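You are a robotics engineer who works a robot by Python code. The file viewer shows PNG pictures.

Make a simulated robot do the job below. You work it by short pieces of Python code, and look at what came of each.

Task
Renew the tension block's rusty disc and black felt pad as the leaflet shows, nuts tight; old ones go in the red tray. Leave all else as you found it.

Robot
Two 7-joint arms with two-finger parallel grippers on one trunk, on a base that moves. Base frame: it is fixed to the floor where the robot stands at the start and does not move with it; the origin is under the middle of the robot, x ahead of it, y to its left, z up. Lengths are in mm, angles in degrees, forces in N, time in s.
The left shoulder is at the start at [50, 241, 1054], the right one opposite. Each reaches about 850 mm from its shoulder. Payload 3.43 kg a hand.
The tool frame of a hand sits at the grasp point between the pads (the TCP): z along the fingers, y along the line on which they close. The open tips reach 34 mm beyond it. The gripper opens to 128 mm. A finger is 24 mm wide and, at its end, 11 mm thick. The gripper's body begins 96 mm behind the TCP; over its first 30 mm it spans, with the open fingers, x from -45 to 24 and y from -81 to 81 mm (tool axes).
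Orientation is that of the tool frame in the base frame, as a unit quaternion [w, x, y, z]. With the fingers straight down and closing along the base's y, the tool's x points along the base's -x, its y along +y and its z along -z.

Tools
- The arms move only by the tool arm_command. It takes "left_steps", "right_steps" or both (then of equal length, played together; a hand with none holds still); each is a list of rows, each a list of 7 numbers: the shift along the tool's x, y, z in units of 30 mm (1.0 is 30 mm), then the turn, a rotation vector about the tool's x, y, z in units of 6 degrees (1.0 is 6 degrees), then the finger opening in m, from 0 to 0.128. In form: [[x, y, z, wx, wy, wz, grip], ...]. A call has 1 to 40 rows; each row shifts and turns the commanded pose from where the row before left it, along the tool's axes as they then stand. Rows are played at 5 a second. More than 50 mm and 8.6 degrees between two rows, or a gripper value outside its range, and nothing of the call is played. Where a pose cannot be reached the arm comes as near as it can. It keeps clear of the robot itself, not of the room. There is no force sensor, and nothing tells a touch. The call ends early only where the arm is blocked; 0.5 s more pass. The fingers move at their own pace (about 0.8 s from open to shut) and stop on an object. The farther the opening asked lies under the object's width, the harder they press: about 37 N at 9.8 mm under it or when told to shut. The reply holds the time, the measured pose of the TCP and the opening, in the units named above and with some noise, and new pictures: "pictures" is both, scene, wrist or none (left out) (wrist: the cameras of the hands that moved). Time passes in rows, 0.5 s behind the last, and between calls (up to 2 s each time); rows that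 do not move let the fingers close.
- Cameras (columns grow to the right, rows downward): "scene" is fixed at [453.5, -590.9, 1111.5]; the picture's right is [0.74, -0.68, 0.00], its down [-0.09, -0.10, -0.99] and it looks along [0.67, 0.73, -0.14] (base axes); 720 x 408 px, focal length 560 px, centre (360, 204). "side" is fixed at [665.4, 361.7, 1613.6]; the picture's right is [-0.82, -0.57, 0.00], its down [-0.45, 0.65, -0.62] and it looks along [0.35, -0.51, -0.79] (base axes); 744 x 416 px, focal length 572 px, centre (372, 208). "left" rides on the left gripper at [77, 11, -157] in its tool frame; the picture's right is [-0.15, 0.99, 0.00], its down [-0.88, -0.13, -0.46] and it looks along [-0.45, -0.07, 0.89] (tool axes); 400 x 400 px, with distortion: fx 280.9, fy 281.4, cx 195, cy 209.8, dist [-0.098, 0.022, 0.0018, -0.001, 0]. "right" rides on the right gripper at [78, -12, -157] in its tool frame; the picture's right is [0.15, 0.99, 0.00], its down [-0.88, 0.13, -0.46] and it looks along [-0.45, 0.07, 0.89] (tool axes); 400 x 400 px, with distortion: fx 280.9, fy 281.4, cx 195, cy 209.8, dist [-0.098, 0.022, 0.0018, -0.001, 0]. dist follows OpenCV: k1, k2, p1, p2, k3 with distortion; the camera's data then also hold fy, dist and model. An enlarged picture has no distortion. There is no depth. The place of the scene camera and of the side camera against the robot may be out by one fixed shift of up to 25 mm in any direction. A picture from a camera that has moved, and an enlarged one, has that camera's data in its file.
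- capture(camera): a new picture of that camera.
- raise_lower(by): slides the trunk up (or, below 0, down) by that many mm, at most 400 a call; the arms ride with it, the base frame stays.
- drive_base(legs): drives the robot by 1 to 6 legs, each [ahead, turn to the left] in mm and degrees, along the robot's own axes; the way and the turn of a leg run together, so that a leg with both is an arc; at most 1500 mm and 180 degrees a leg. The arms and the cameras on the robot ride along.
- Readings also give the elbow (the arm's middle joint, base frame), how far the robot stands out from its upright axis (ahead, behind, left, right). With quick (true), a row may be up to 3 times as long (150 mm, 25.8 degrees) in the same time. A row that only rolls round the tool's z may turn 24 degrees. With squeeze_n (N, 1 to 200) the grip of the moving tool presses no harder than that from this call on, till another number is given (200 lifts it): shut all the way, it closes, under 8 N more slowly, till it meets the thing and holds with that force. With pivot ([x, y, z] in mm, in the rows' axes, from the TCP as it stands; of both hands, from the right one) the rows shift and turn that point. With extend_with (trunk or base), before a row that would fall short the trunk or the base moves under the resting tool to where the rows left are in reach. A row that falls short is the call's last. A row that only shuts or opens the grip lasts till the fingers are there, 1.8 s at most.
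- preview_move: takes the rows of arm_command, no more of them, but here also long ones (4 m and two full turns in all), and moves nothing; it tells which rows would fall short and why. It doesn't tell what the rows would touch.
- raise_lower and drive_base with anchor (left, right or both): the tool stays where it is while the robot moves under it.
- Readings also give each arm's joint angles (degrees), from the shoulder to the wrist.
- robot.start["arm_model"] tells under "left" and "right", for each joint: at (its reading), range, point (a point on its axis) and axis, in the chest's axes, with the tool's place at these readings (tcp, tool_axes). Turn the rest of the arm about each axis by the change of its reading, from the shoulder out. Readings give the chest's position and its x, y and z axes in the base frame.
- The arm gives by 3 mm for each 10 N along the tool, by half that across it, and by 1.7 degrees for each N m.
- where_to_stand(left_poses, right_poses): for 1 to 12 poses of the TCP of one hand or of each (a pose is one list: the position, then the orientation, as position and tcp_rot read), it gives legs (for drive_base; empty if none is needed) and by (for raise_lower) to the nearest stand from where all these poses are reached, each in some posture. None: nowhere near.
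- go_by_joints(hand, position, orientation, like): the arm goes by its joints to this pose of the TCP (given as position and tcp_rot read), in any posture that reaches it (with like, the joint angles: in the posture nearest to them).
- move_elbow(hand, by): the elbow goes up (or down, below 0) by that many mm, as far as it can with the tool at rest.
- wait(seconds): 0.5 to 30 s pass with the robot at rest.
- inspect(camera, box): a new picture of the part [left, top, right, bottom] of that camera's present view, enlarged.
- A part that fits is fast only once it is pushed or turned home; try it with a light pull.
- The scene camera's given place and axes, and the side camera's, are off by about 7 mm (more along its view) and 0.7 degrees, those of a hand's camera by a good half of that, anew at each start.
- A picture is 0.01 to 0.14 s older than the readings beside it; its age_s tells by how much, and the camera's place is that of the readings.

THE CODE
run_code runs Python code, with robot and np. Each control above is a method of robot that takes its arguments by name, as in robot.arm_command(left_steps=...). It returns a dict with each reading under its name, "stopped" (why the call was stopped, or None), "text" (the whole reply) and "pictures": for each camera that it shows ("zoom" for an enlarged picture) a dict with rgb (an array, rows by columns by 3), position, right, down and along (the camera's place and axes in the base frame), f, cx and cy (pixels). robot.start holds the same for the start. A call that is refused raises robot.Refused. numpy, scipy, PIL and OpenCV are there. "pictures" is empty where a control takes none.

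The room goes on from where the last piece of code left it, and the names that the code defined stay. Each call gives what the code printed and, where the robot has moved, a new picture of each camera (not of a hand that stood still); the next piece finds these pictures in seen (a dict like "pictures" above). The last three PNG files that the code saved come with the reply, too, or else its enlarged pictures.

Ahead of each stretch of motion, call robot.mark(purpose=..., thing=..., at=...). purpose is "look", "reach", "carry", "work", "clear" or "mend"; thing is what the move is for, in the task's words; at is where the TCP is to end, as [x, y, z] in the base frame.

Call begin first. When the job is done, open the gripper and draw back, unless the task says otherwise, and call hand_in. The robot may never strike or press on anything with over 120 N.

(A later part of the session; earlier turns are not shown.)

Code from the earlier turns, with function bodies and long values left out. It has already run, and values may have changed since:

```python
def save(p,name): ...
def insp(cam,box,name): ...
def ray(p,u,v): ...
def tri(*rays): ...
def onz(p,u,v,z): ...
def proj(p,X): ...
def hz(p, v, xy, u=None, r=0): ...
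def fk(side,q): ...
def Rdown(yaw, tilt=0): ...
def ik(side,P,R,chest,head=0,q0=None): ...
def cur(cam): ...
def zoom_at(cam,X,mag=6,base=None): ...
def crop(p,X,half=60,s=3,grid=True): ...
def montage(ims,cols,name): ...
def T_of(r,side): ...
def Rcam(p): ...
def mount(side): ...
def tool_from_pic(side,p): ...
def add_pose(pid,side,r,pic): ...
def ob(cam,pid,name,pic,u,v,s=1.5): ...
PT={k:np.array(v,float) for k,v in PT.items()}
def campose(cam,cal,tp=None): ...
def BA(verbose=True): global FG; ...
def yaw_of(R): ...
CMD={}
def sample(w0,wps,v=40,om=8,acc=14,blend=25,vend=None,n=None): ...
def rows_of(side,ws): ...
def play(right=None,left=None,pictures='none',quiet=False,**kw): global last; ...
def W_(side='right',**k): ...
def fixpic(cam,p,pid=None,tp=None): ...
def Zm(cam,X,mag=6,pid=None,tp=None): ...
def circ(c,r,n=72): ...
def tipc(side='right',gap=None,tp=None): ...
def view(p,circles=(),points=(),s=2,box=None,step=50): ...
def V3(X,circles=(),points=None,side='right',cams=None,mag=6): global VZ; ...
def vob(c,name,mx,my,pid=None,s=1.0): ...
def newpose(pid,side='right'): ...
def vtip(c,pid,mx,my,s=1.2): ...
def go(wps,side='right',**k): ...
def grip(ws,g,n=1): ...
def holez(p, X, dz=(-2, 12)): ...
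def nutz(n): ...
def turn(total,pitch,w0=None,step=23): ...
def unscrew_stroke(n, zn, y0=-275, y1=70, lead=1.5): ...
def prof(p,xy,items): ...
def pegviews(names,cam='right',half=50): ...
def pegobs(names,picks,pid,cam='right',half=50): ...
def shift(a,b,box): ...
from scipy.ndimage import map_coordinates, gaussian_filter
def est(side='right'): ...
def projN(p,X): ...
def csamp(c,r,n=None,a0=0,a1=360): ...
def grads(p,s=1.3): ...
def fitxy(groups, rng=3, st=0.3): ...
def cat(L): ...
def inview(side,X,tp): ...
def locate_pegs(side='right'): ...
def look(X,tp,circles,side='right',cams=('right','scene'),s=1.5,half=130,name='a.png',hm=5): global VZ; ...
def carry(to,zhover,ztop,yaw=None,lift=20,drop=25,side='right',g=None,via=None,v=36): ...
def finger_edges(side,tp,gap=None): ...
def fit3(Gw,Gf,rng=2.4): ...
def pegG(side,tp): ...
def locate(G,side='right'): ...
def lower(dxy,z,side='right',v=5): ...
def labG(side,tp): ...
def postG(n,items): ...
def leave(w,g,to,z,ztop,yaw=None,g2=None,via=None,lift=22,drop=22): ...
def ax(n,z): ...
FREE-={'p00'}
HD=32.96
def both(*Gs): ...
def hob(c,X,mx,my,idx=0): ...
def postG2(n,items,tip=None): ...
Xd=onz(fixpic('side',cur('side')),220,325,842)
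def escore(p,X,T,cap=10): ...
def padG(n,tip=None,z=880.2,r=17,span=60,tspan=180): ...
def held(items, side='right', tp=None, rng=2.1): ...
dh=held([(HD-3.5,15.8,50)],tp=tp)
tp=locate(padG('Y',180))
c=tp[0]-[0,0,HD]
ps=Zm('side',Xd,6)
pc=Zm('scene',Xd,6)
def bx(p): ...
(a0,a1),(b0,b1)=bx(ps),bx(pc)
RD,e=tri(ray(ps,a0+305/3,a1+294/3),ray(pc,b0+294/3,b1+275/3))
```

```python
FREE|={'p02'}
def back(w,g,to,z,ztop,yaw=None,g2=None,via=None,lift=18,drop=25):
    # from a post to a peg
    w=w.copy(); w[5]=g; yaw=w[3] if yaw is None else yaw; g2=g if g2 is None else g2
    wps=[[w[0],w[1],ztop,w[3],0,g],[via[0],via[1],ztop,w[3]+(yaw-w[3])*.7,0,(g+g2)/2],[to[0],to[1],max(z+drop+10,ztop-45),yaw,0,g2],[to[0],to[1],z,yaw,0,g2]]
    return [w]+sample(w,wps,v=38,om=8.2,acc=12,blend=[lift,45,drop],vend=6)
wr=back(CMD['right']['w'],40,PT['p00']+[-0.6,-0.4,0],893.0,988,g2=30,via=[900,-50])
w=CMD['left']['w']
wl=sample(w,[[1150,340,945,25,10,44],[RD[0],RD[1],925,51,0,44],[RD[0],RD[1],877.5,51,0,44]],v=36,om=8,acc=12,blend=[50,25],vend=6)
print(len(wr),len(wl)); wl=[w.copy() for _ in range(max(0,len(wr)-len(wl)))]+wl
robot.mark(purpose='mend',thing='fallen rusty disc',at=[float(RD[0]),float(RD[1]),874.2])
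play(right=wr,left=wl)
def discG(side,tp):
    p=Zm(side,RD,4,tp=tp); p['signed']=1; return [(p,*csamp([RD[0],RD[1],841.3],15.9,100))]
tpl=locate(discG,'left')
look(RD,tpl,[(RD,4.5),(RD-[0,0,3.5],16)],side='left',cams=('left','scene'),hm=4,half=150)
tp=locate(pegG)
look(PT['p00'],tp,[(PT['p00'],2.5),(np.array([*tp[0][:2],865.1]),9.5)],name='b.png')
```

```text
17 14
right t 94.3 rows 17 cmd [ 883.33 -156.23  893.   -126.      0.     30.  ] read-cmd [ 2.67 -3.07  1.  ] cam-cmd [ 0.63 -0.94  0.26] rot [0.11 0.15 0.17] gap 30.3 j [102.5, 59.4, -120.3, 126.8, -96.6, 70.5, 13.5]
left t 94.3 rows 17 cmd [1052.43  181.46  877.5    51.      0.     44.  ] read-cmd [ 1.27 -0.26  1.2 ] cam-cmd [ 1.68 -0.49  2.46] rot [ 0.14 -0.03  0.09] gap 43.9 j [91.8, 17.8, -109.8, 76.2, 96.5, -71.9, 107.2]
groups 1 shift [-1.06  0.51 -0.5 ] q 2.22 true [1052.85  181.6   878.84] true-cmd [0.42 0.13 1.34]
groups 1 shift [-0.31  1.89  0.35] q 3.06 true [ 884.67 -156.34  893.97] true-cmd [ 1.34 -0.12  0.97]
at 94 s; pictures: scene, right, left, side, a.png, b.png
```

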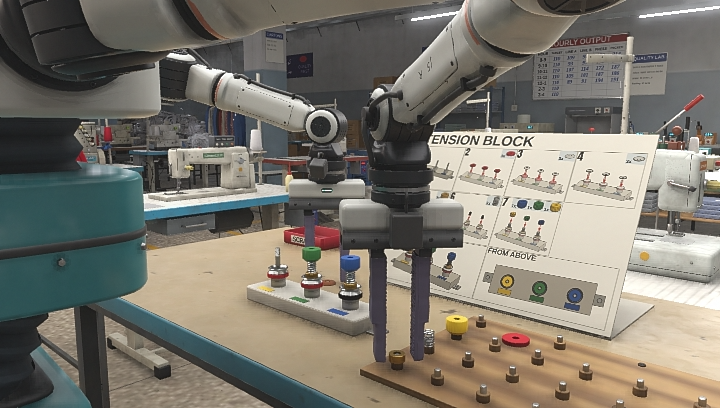

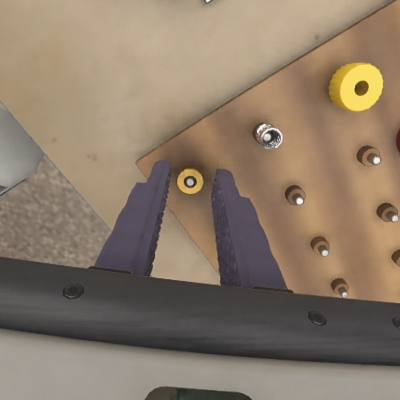

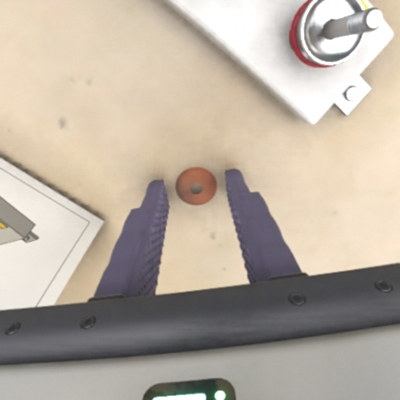

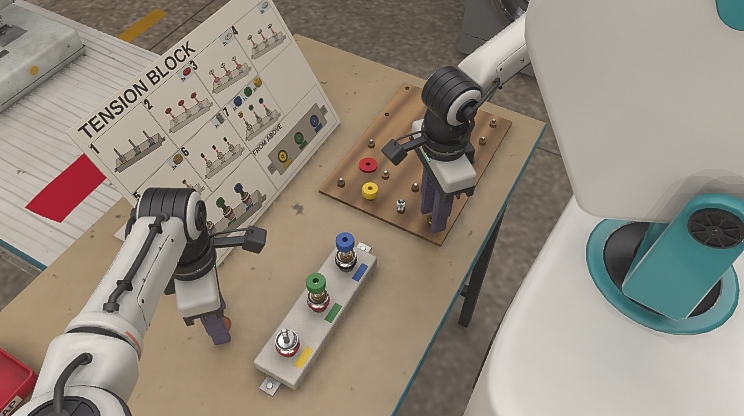

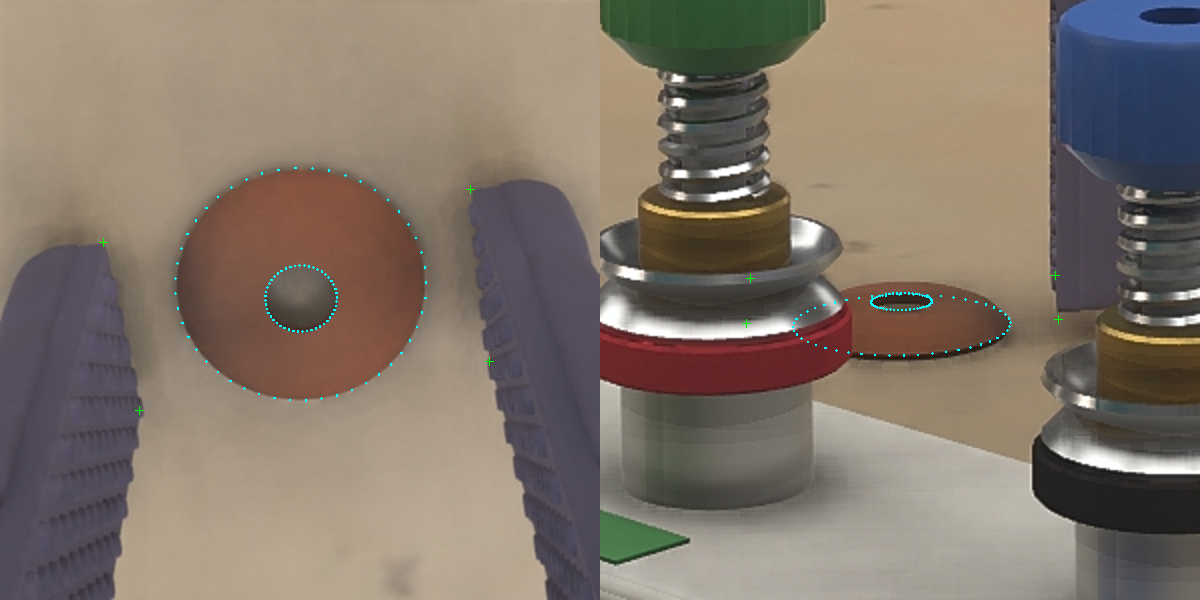

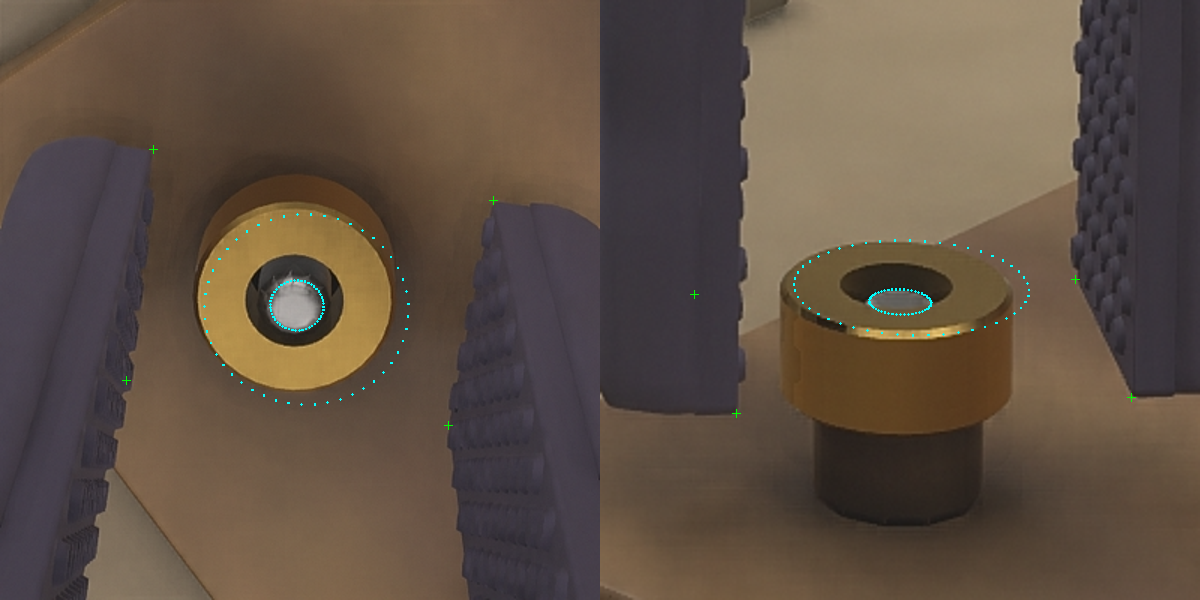

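```python
HS=tp[0][2]-856.1
wl=sample(CMD['left']['w'],[W_('left',z=871.0,dx=-0.5,dy=-0.3,g=39)],v=3,acc=4)
play(right=[W_(g=14)],left=wl)
tpl=est('left'); print(tpl[0])
look(RD,tpl,[(RD,4.5),(RD-[0,0,3.5],16)],side='left',cams=('left','scene'),hm=4,half=100,name='b.png')
play(left=[W_('left',g=22)])
tpl=est('left'); print(tpl[0])
look(RD,tpl,[(RD,4.5),(RD-[0,0,3.5],16)],side='left',cams=('left','scene'),hm=4,half=100)
```

```text
right t 95.1 rows 3 cmd [ 883.33 -156.23  893.   -126.      0.     14.  ] read-cmd [ 2.57 -2.97  1.2 ] cam-cmd [ 0.58 -0.95  0.45] rot [0.11 0.13 0.17] gap 17.9 j [102.5, 59.4, -120.3, 126.8, -96.6, 70.5, 13.5]
left t 95.1 rows 3 cmd [1051.93  181.16  871.     51.      0.     39.  ] read-cmd [1.87 0.04 2.6 ] cam-cmd [ 1.74 -1.8   1.44] rot [0.07 0.03 0.17] gap 38.7 j [91.2, 17.7, -109.9, 76.0, 96.1, -71.4, 107.4]
[1053.74  180.28  873.02]
left t 95.9 rows 1 cmd [1051.93  181.16  871.     51.      0.     22.  ] read-cmd [-0.23 -0.36  8.  ] cam-cmd [ 0.63 -0.4   6.55] rot [ 0.06 -0.09  0.09] gap 21.3 j [91.6, 17.9, -109.8, 76.4, 96.2, -71.7, 107.5]
[1052.13  180.78  878.27]
at 96 s; pictures: scene, right, left, side, b.png, a.png
```

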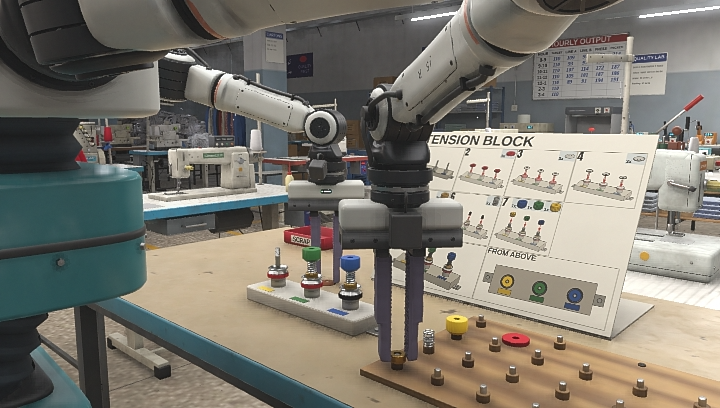

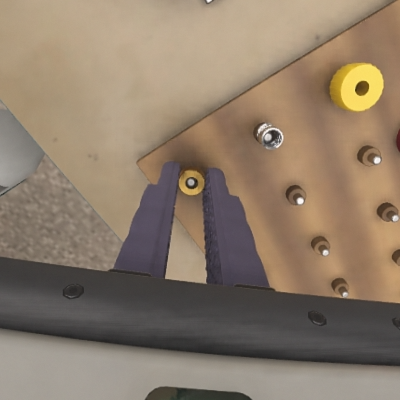

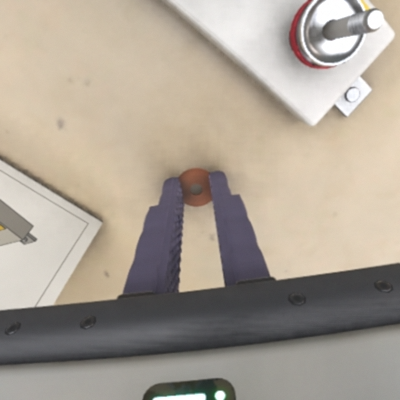

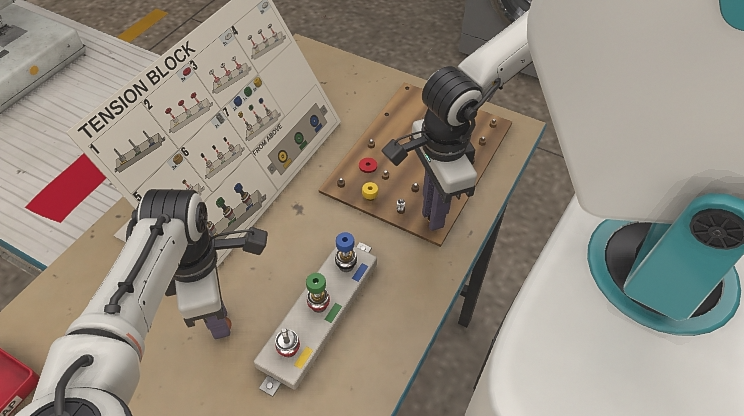

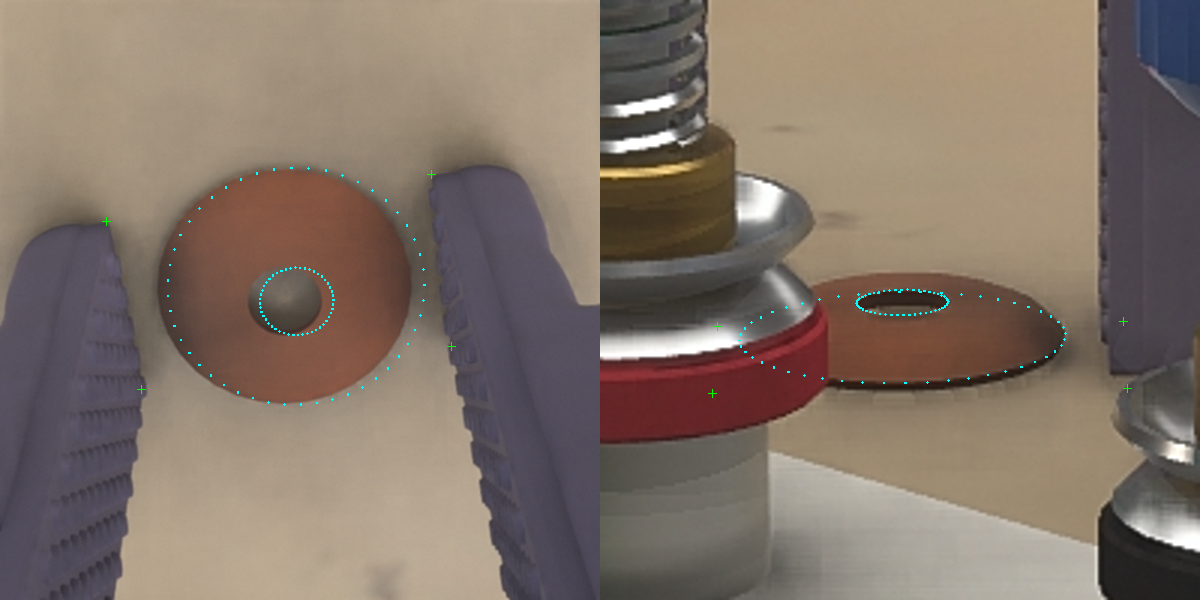

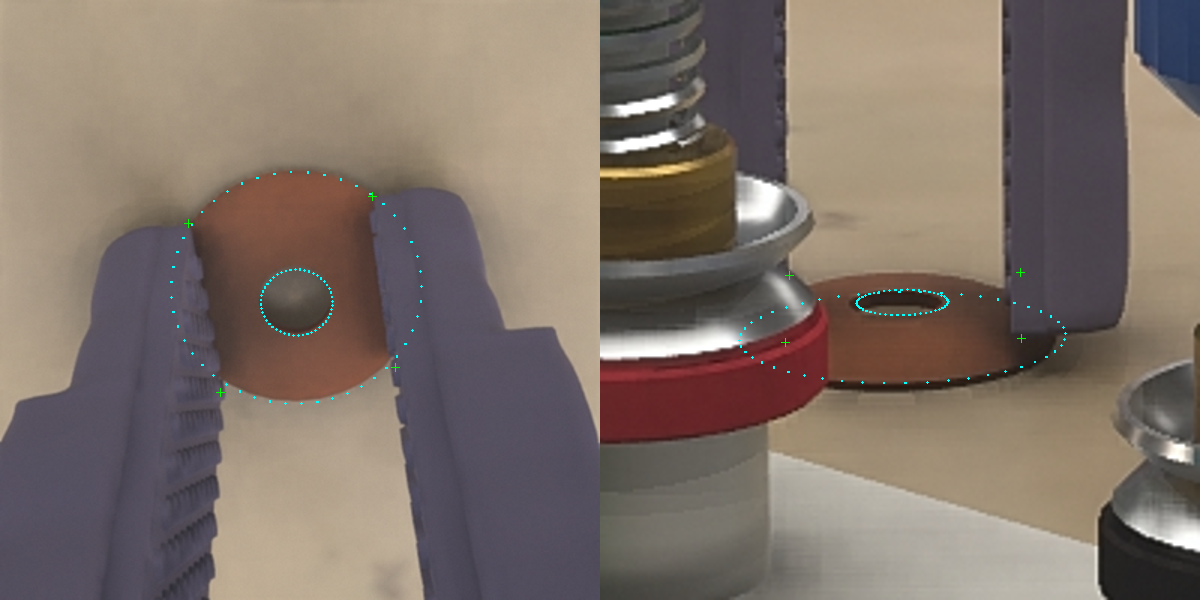

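```python
play(left=[W_('left',g=38),W_('left',g=38,z=870.3),W_('left',g=38,z=870.3)])
play(left=[W_('left',g=0)],squeeze_n=6)
tpl=est('left'); print(tpl[0])
look(RD,tpl,[(RD,4.5),(RD-[0,0,3.5],16)],side='left',cams=('left','scene'),hm=4,half=100)
```

```text
left t 97.1 rows 3 cmd [1051.93  181.16  870.3    51.      0.     38.  ] read-cmd [-0.03  0.04  3.5 ] cam-cmd [ 1.3  -0.47  2.74] rot [ 0.12 -0.03  0.07] gap 38.3 j [91.2, 17.8, -109.9, 76.3, 96.0, -71.3, 107.5]
left t 98.3 rows 1 cmd [1051.93  181.16  870.3    51.      0.      0.  ] read-cmd [ 0.77 -0.06  5.7 ] cam-cmd [-0.23 -1.58  4.7 ] rot [ 0.02 -0.08  0.03] gap 26.9 j [91.3, 17.8, -109.8, 76.3, 96.0, -71.5, 107.4]
[1052.2   180.34  875.5 ]
at 98 s; pictures: scene, left, side, a.png
```

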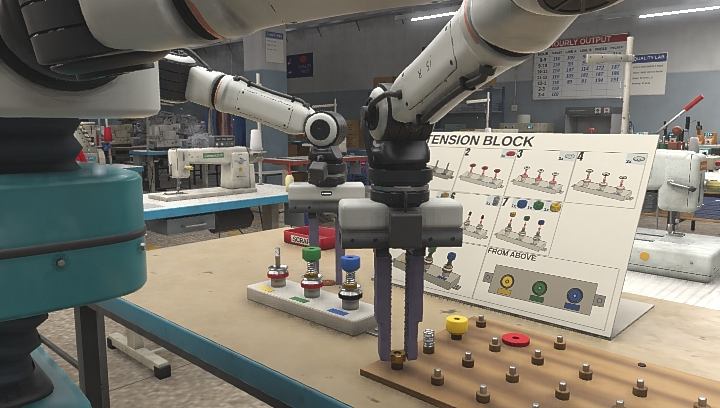

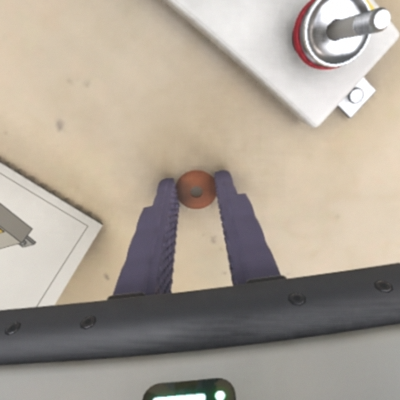

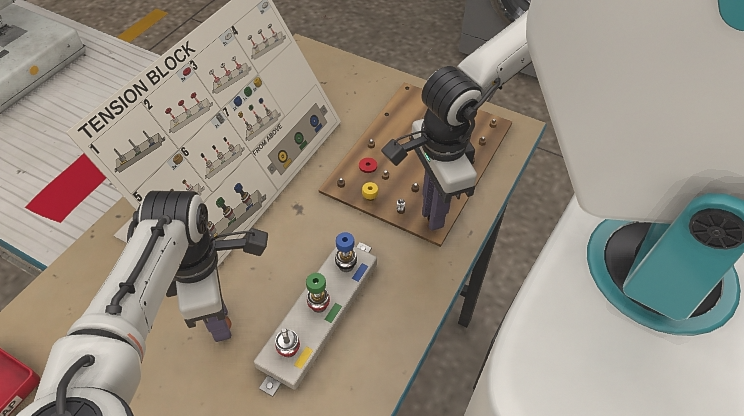

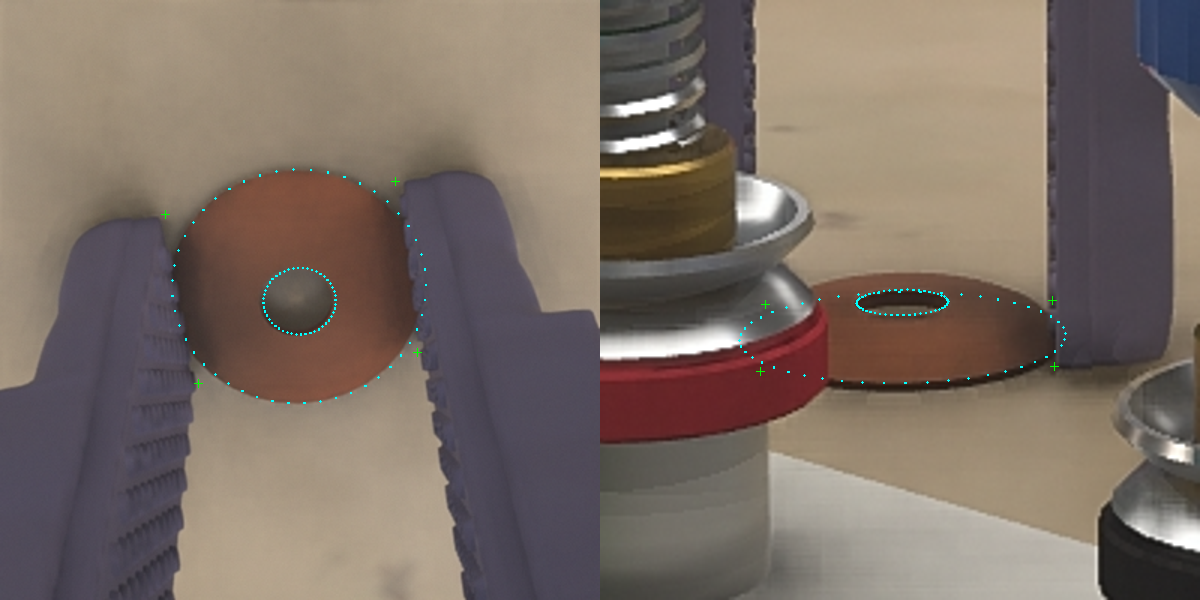

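```python
last=robot.wait(seconds=0.5); print(last['left_finger_gap'],last['left_position'])
tpl=est('left'); print(tpl[0])
look(RD+[6,-5,0],tpl,[],side='left',cams=('left','scene'),hm=6,half=60)
pz=Zm('scene',ax('Y',889),6); u,v=proj(pz,ax('Y',889)); 
view(pz,[],[ax('Y',z)+r*np.array([0.836,-0.549,0]) for r,z in [(17,886.1),(16,887),(16,894.1),(10,890.6)]],6,(int(u)-80,int(v)-45,int(u)+80,int(v)+45)).save('b.png')
```

```text
27.1 [1052.7, 181.1, 876.0]
[1052.17  180.29  875.46]
at 99 s; pictures: scene, side, a.png, b.png
```

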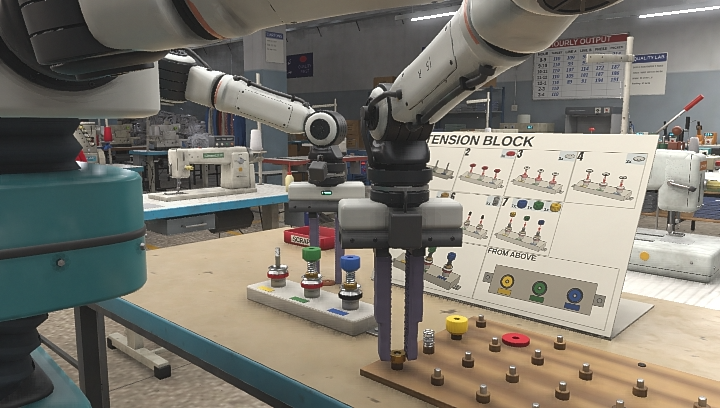

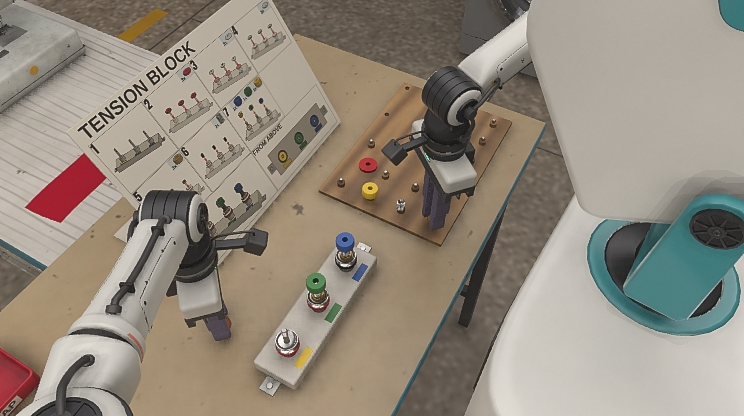

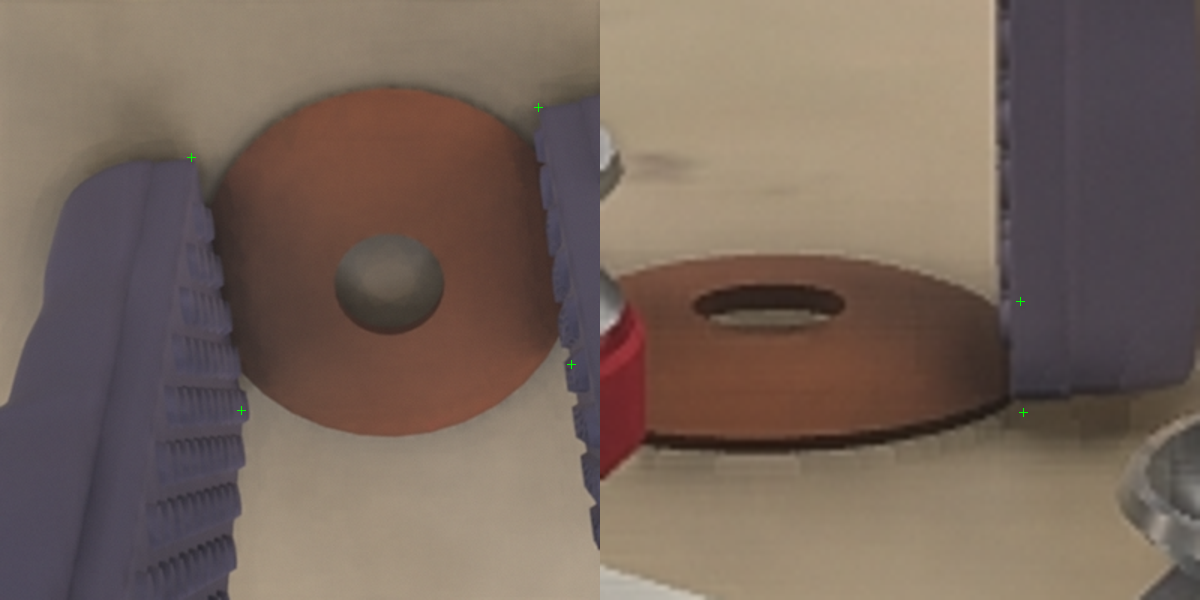

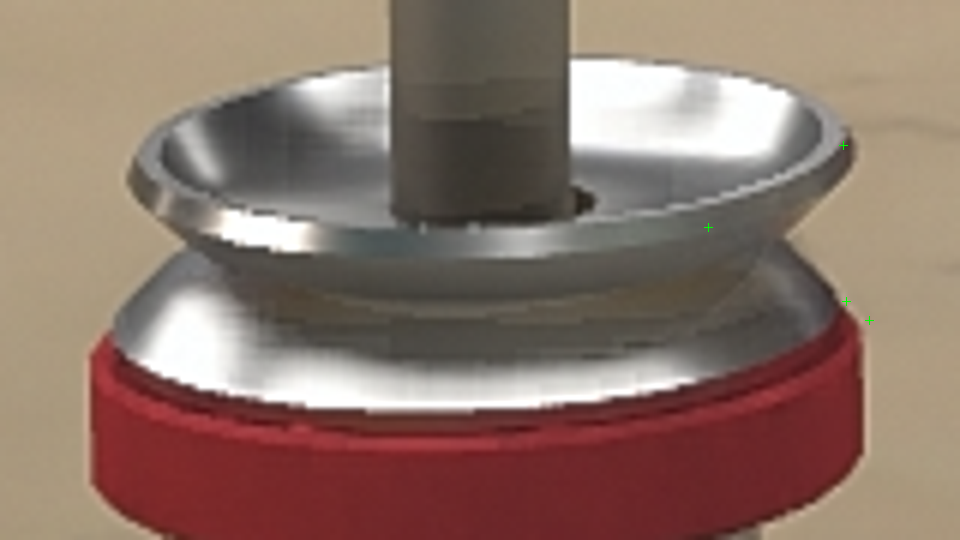

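```python
play(left=[W_('left',g=36),W_('left',g=36,z=869.6),W_('left',g=36,z=869.6)],squeeze_n=7)
play(left=[W_('left',g=30),W_('left',g=30)])
tpl=est('left'); print(tpl[0])
look(RD+[6,-5,0],tpl,[],side='left',cams=('left','scene'),hm=6,half=60)
```

```text
left t 100.0 rows 3 cmd [1051.93  181.16  869.6    51.      0.     36.  ] read-cmd [0.27 0.34 6.  ] cam-cmd [ 0.4  -0.24  3.42] rot [ 0.13 -0.   -0.01] gap 35.9 j [91.2, 17.8, -109.9, 76.2, 95.9, -71.4, 107.3]
left t 101.2 rows 2 cmd [1051.93  181.16  869.6    51.      0.     30.  ] read-cmd [ 0.47 -0.06  6.  ] cam-cmd [ 0.65 -0.62  3.37] rot [ 0.06 -0.02 -0.01] gap 30.9 j [91.1, 17.8, -109.8, 76.1, 95.9, -71.3, 107.2]
[1052.49  180.82  874.29]
at 101 s; pictures: scene, left, side, a.png
```

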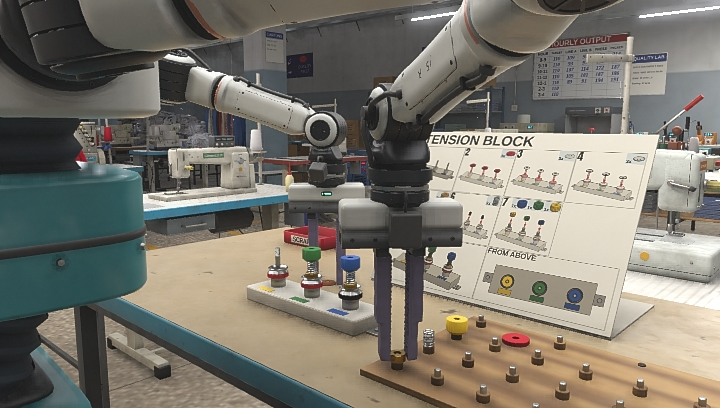

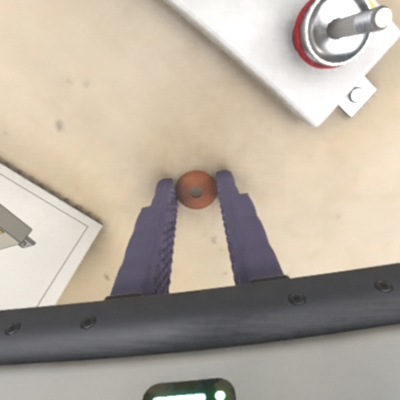

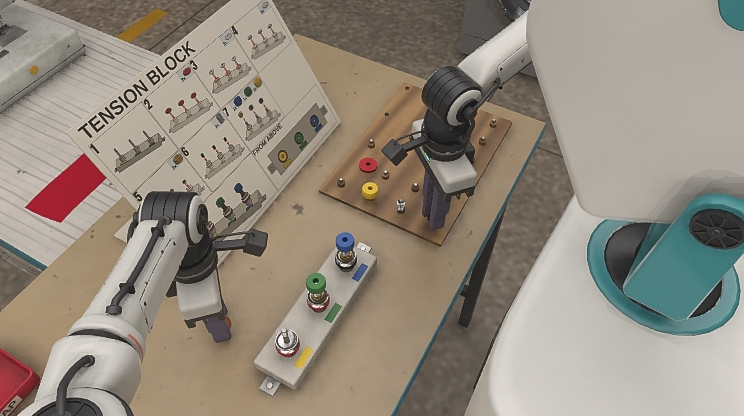

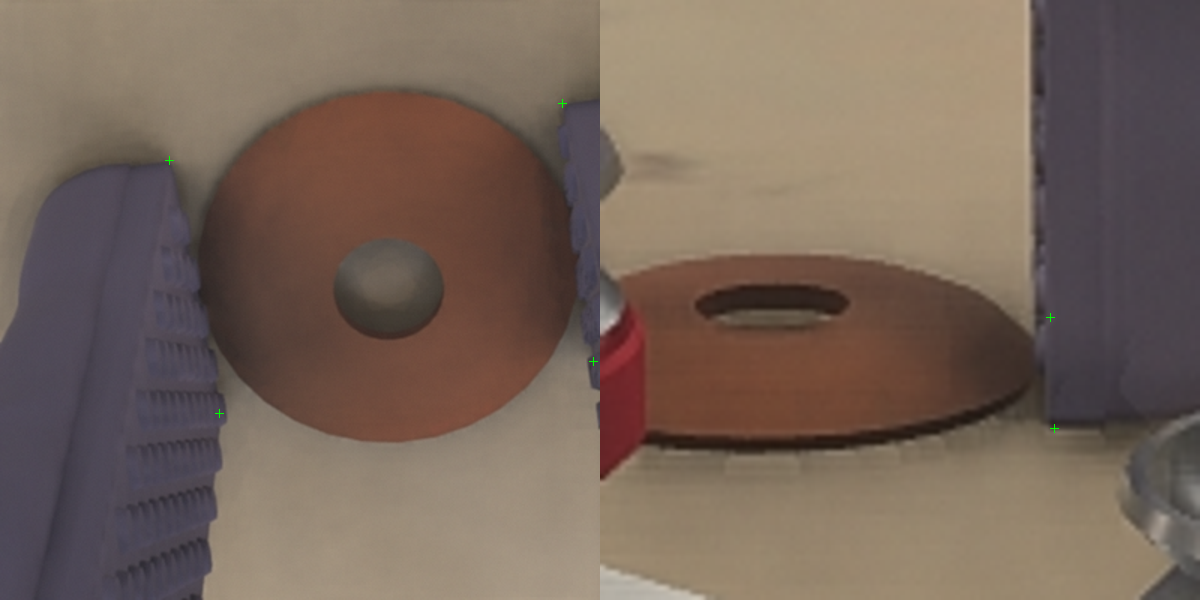

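```python
play(left=[W_('left',z=z) for z in (871,872.5,874,876,878.5,881,883)])
tpl=est('left'); print(tpl[0])
look(RD+[6,-5,5],tpl,[],side='left',cams=('left','scene'),hm=6,half=60)
```

```text
left t 103.3 rows 7 cmd [1051.93  181.16  883.     51.      0.     30.  ] read-cmd [ 0.07 -0.26  1.4 ] cam-cmd [ 0.5  -1.06  0.24] rot [-0.02  0.04 -0.12] gap 34.2 j [92.7, 17.8, -110.4, 76.8, 97.2, -71.6, 107.3]
[1052.21  180.5   883.82]
at 103 s; pictures: scene, left, side, a.png
```

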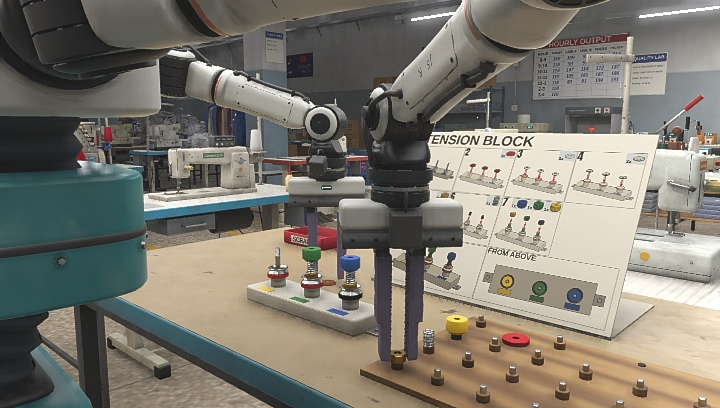

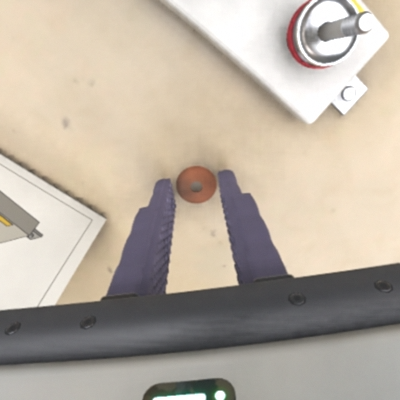

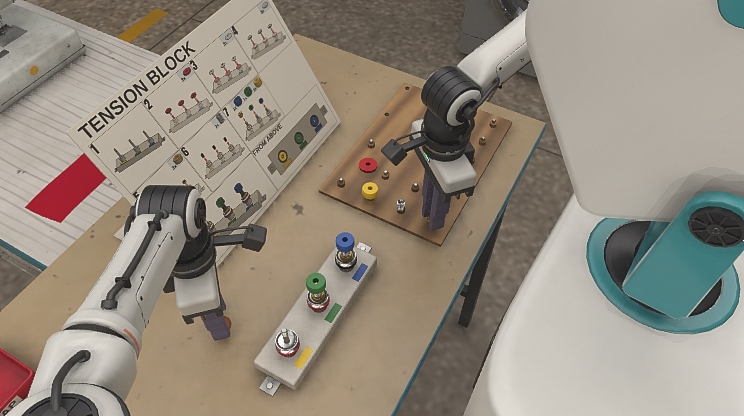

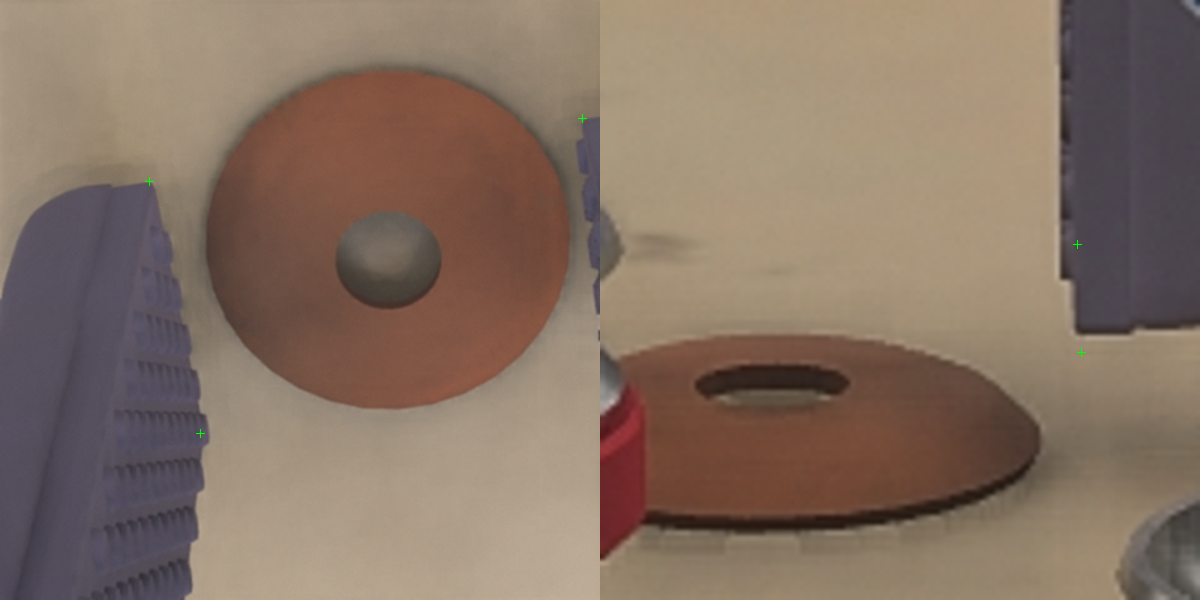

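```python
play(left=[W_('left',g=36,z=z) for z in (880,875.5,872,870.2,870.2)],squeeze_n=200)
play(left=[W_('left',g=29.8),W_('left',g=29.8)])
tpl=est('left'); print(tpl[0])
look(RD+[6,-5,0],tpl,[],side='left',cams=('left','scene'),hm=6,half=60,name='b.png')
if last['left_finger_gap']>30.2:
    play(left=[W_('left',z=z) for z in (871.5,873,874.5,876.5,879,881.5,883)])
tpl=est('left'); print(tpl[0])
look(RD+[6,-5,5],tpl,[],side='left',cams=('left','scene'),hm=6,half=60)
```

```text
left t 104.4 rows 5 cmd [1051.93  181.16  870.2    51.      0.     36.  ] read-cmd [-0.43 -0.56  4.  ] cam-cmd [ 1.62 -1.32  3.2 ] rot [-0.03 -0.03 -0.18] gap 35.8 j [91.5, 17.6, -110.6, 76.0, 96.5, -70.8, 107.1]
left t 105.4 rows 2 cmd [1051.93  181.16  870.2    51.      0.     29.8 ] read-cmd [ 0.07 -1.06  4.  ] cam-cmd [ 2.03 -1.85  3.2 ] rot [-0.04 -0.03 -0.17] gap 29.9 j [91.4, 17.5, -110.6, 75.9, 96.5, -70.8, 107.1]
[1052.98  179.7   873.8 ]
[1052.98  179.7   873.8 ]
at 105 s; pictures: scene, left, side, b.png, a.png
```

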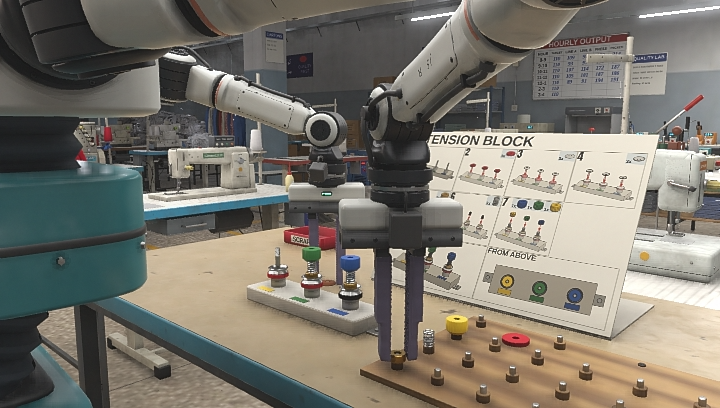

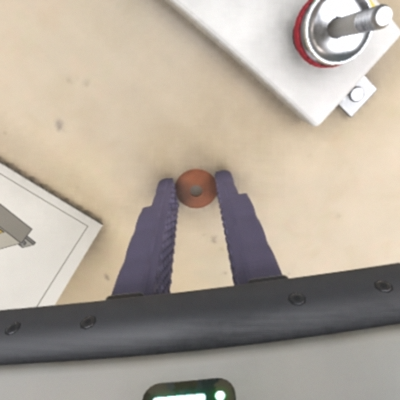

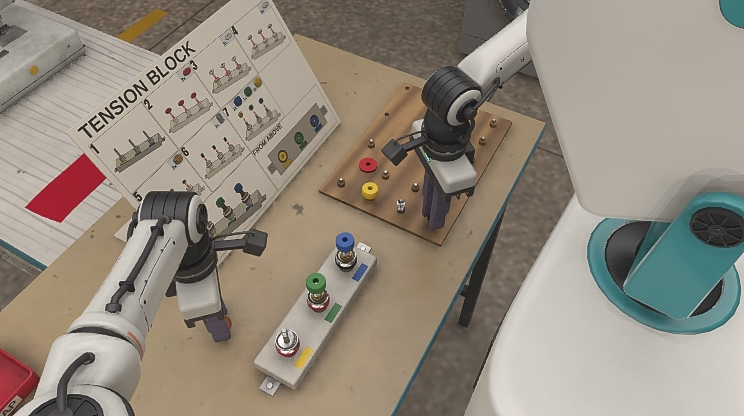

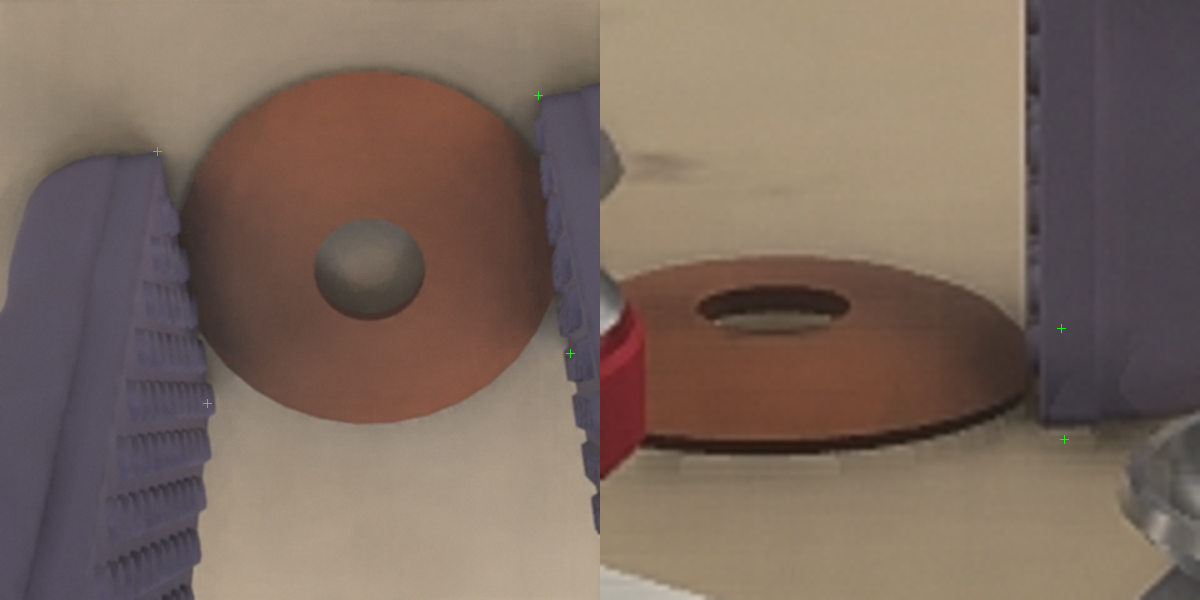

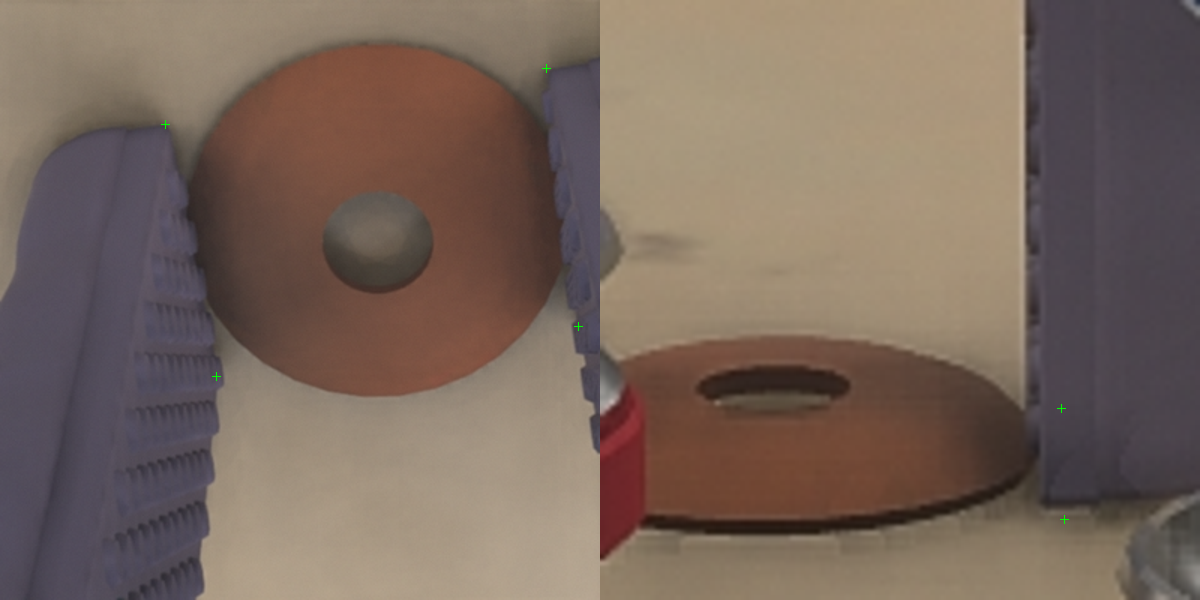

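```python
play(left=[W_('left',z=z) for z in (871.5,873,874.5,876.5,878.5,880)])
tpl=est('left'); print(tpl[0])
look(RD+[6,-5,5],tpl,[],side='left',cams=('left','scene'),hm=6,half=60)
```

```text
left t 107.0 rows 6 cmd [1051.93  181.16  880.     51.      0.     29.8 ] read-cmd [-0.83  0.34  0.4 ] cam-cmd [ 0.59 -1.07  0.38] rot [ 0.03 -0.05 -0.09] gap 29.9 j [92.2, 17.9, -110.1, 76.6, 96.7, -71.6, 107.3]
[1051.81  180.8   880.39]
at 107 s; pictures: scene, left, side, a.png
```

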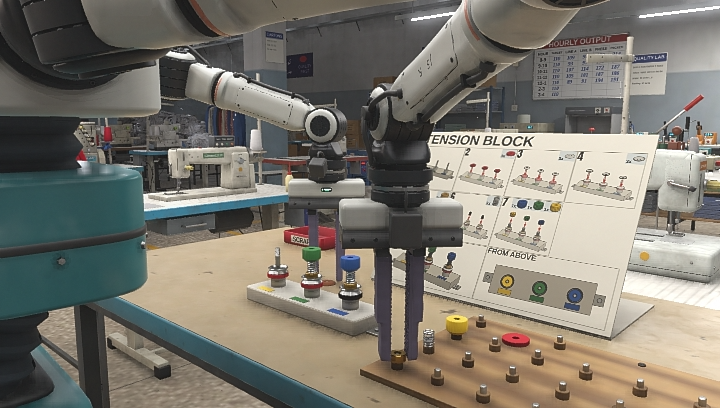

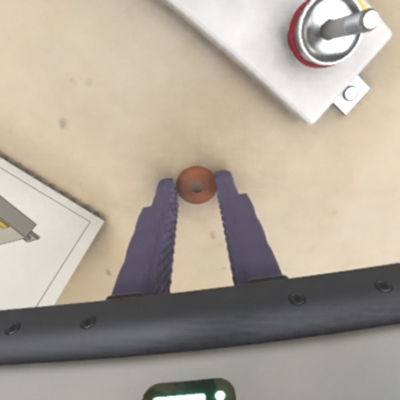

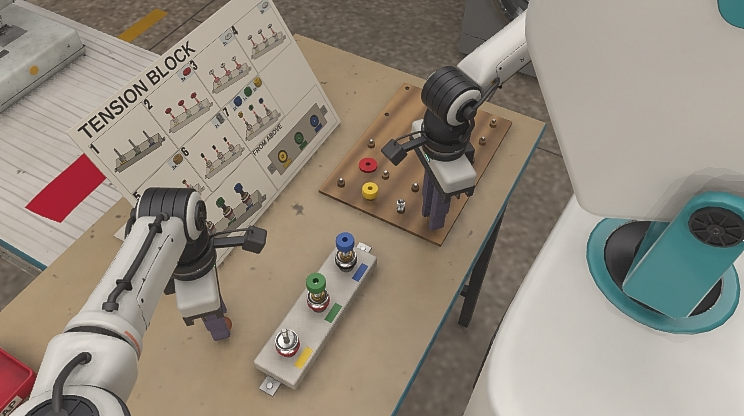

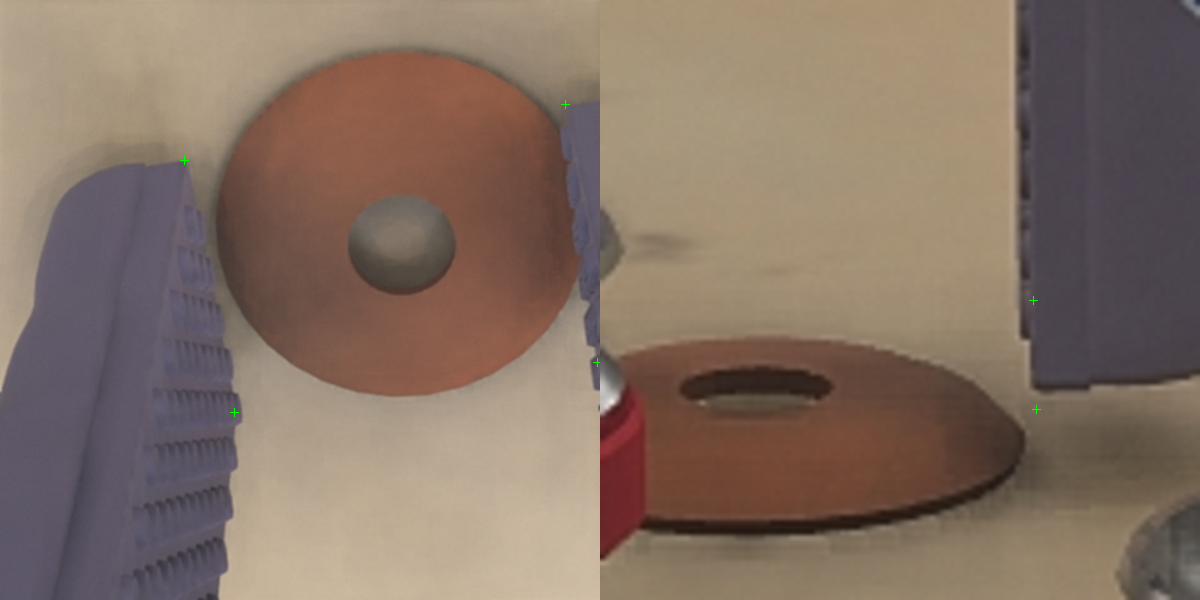

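```python
RD=RD+[-0.6,0.5,0]
play(left=[W_('left',g=35,z=z) for z in (880,877,873.5,871,870.2,870.2)])
play(left=[W_('left',g=28),W_('left',g=28)])
tpl=est('left'); print(tpl[0])
look(RD+[6,-5,0],tpl,[],side='left',cams=('left','scene'),hm=6,half=60,name='b.png')
play(left=[W_('left',z=z) for z in (871.5,873,874.5,876.5,878.5,880)])
tpl=est('left'); print(tpl[0])
look(RD+[6,-5,5],tpl,[],side='left',cams=('left','scene'),hm=6,half=60)
```

```text
left t 108.6 rows 6 cmd [1051.93  181.16  870.2    51.      0.     35.  ] read-cmd [ 0.47 -1.06  4.  ] cam-cmd [ 0.82 -0.62  2.71] rot [ 0.03 -0.08 -0.14] gap 34.9 j [91.2, 17.6, -110.3, 76.0, 96.2, -71.1, 107.1]
left t 109.6 rows 2 cmd [1051.93  181.16  870.2    51.      0.     28.  ] read-cmd [ 0.47 -1.26  4.  ] cam-cmd [ 0.94 -0.88  2.76] rot [ 0.05 -0.12 -0.14] gap 29.1 j [91.2, 17.6, -110.3, 76.0, 96.2, -71.0, 107.2]
[1052.63  180.09  873.58]
left t 111.1 rows 6 cmd [1051.93  181.16  880.     51.      0.     28.  ] read-cmd [-0.03 -0.06  1.3 ] cam-cmd [-0.26 -2.52 -1.13] rot [ 0.04  0.07 -0.17] gap 28.0 j [91.9, 17.9, -109.8, 76.7, 96.4, -71.8, 107.5]
[1051.79  179.87  880.08]
at 111 s; pictures: scene, side, b.png, a.png
```

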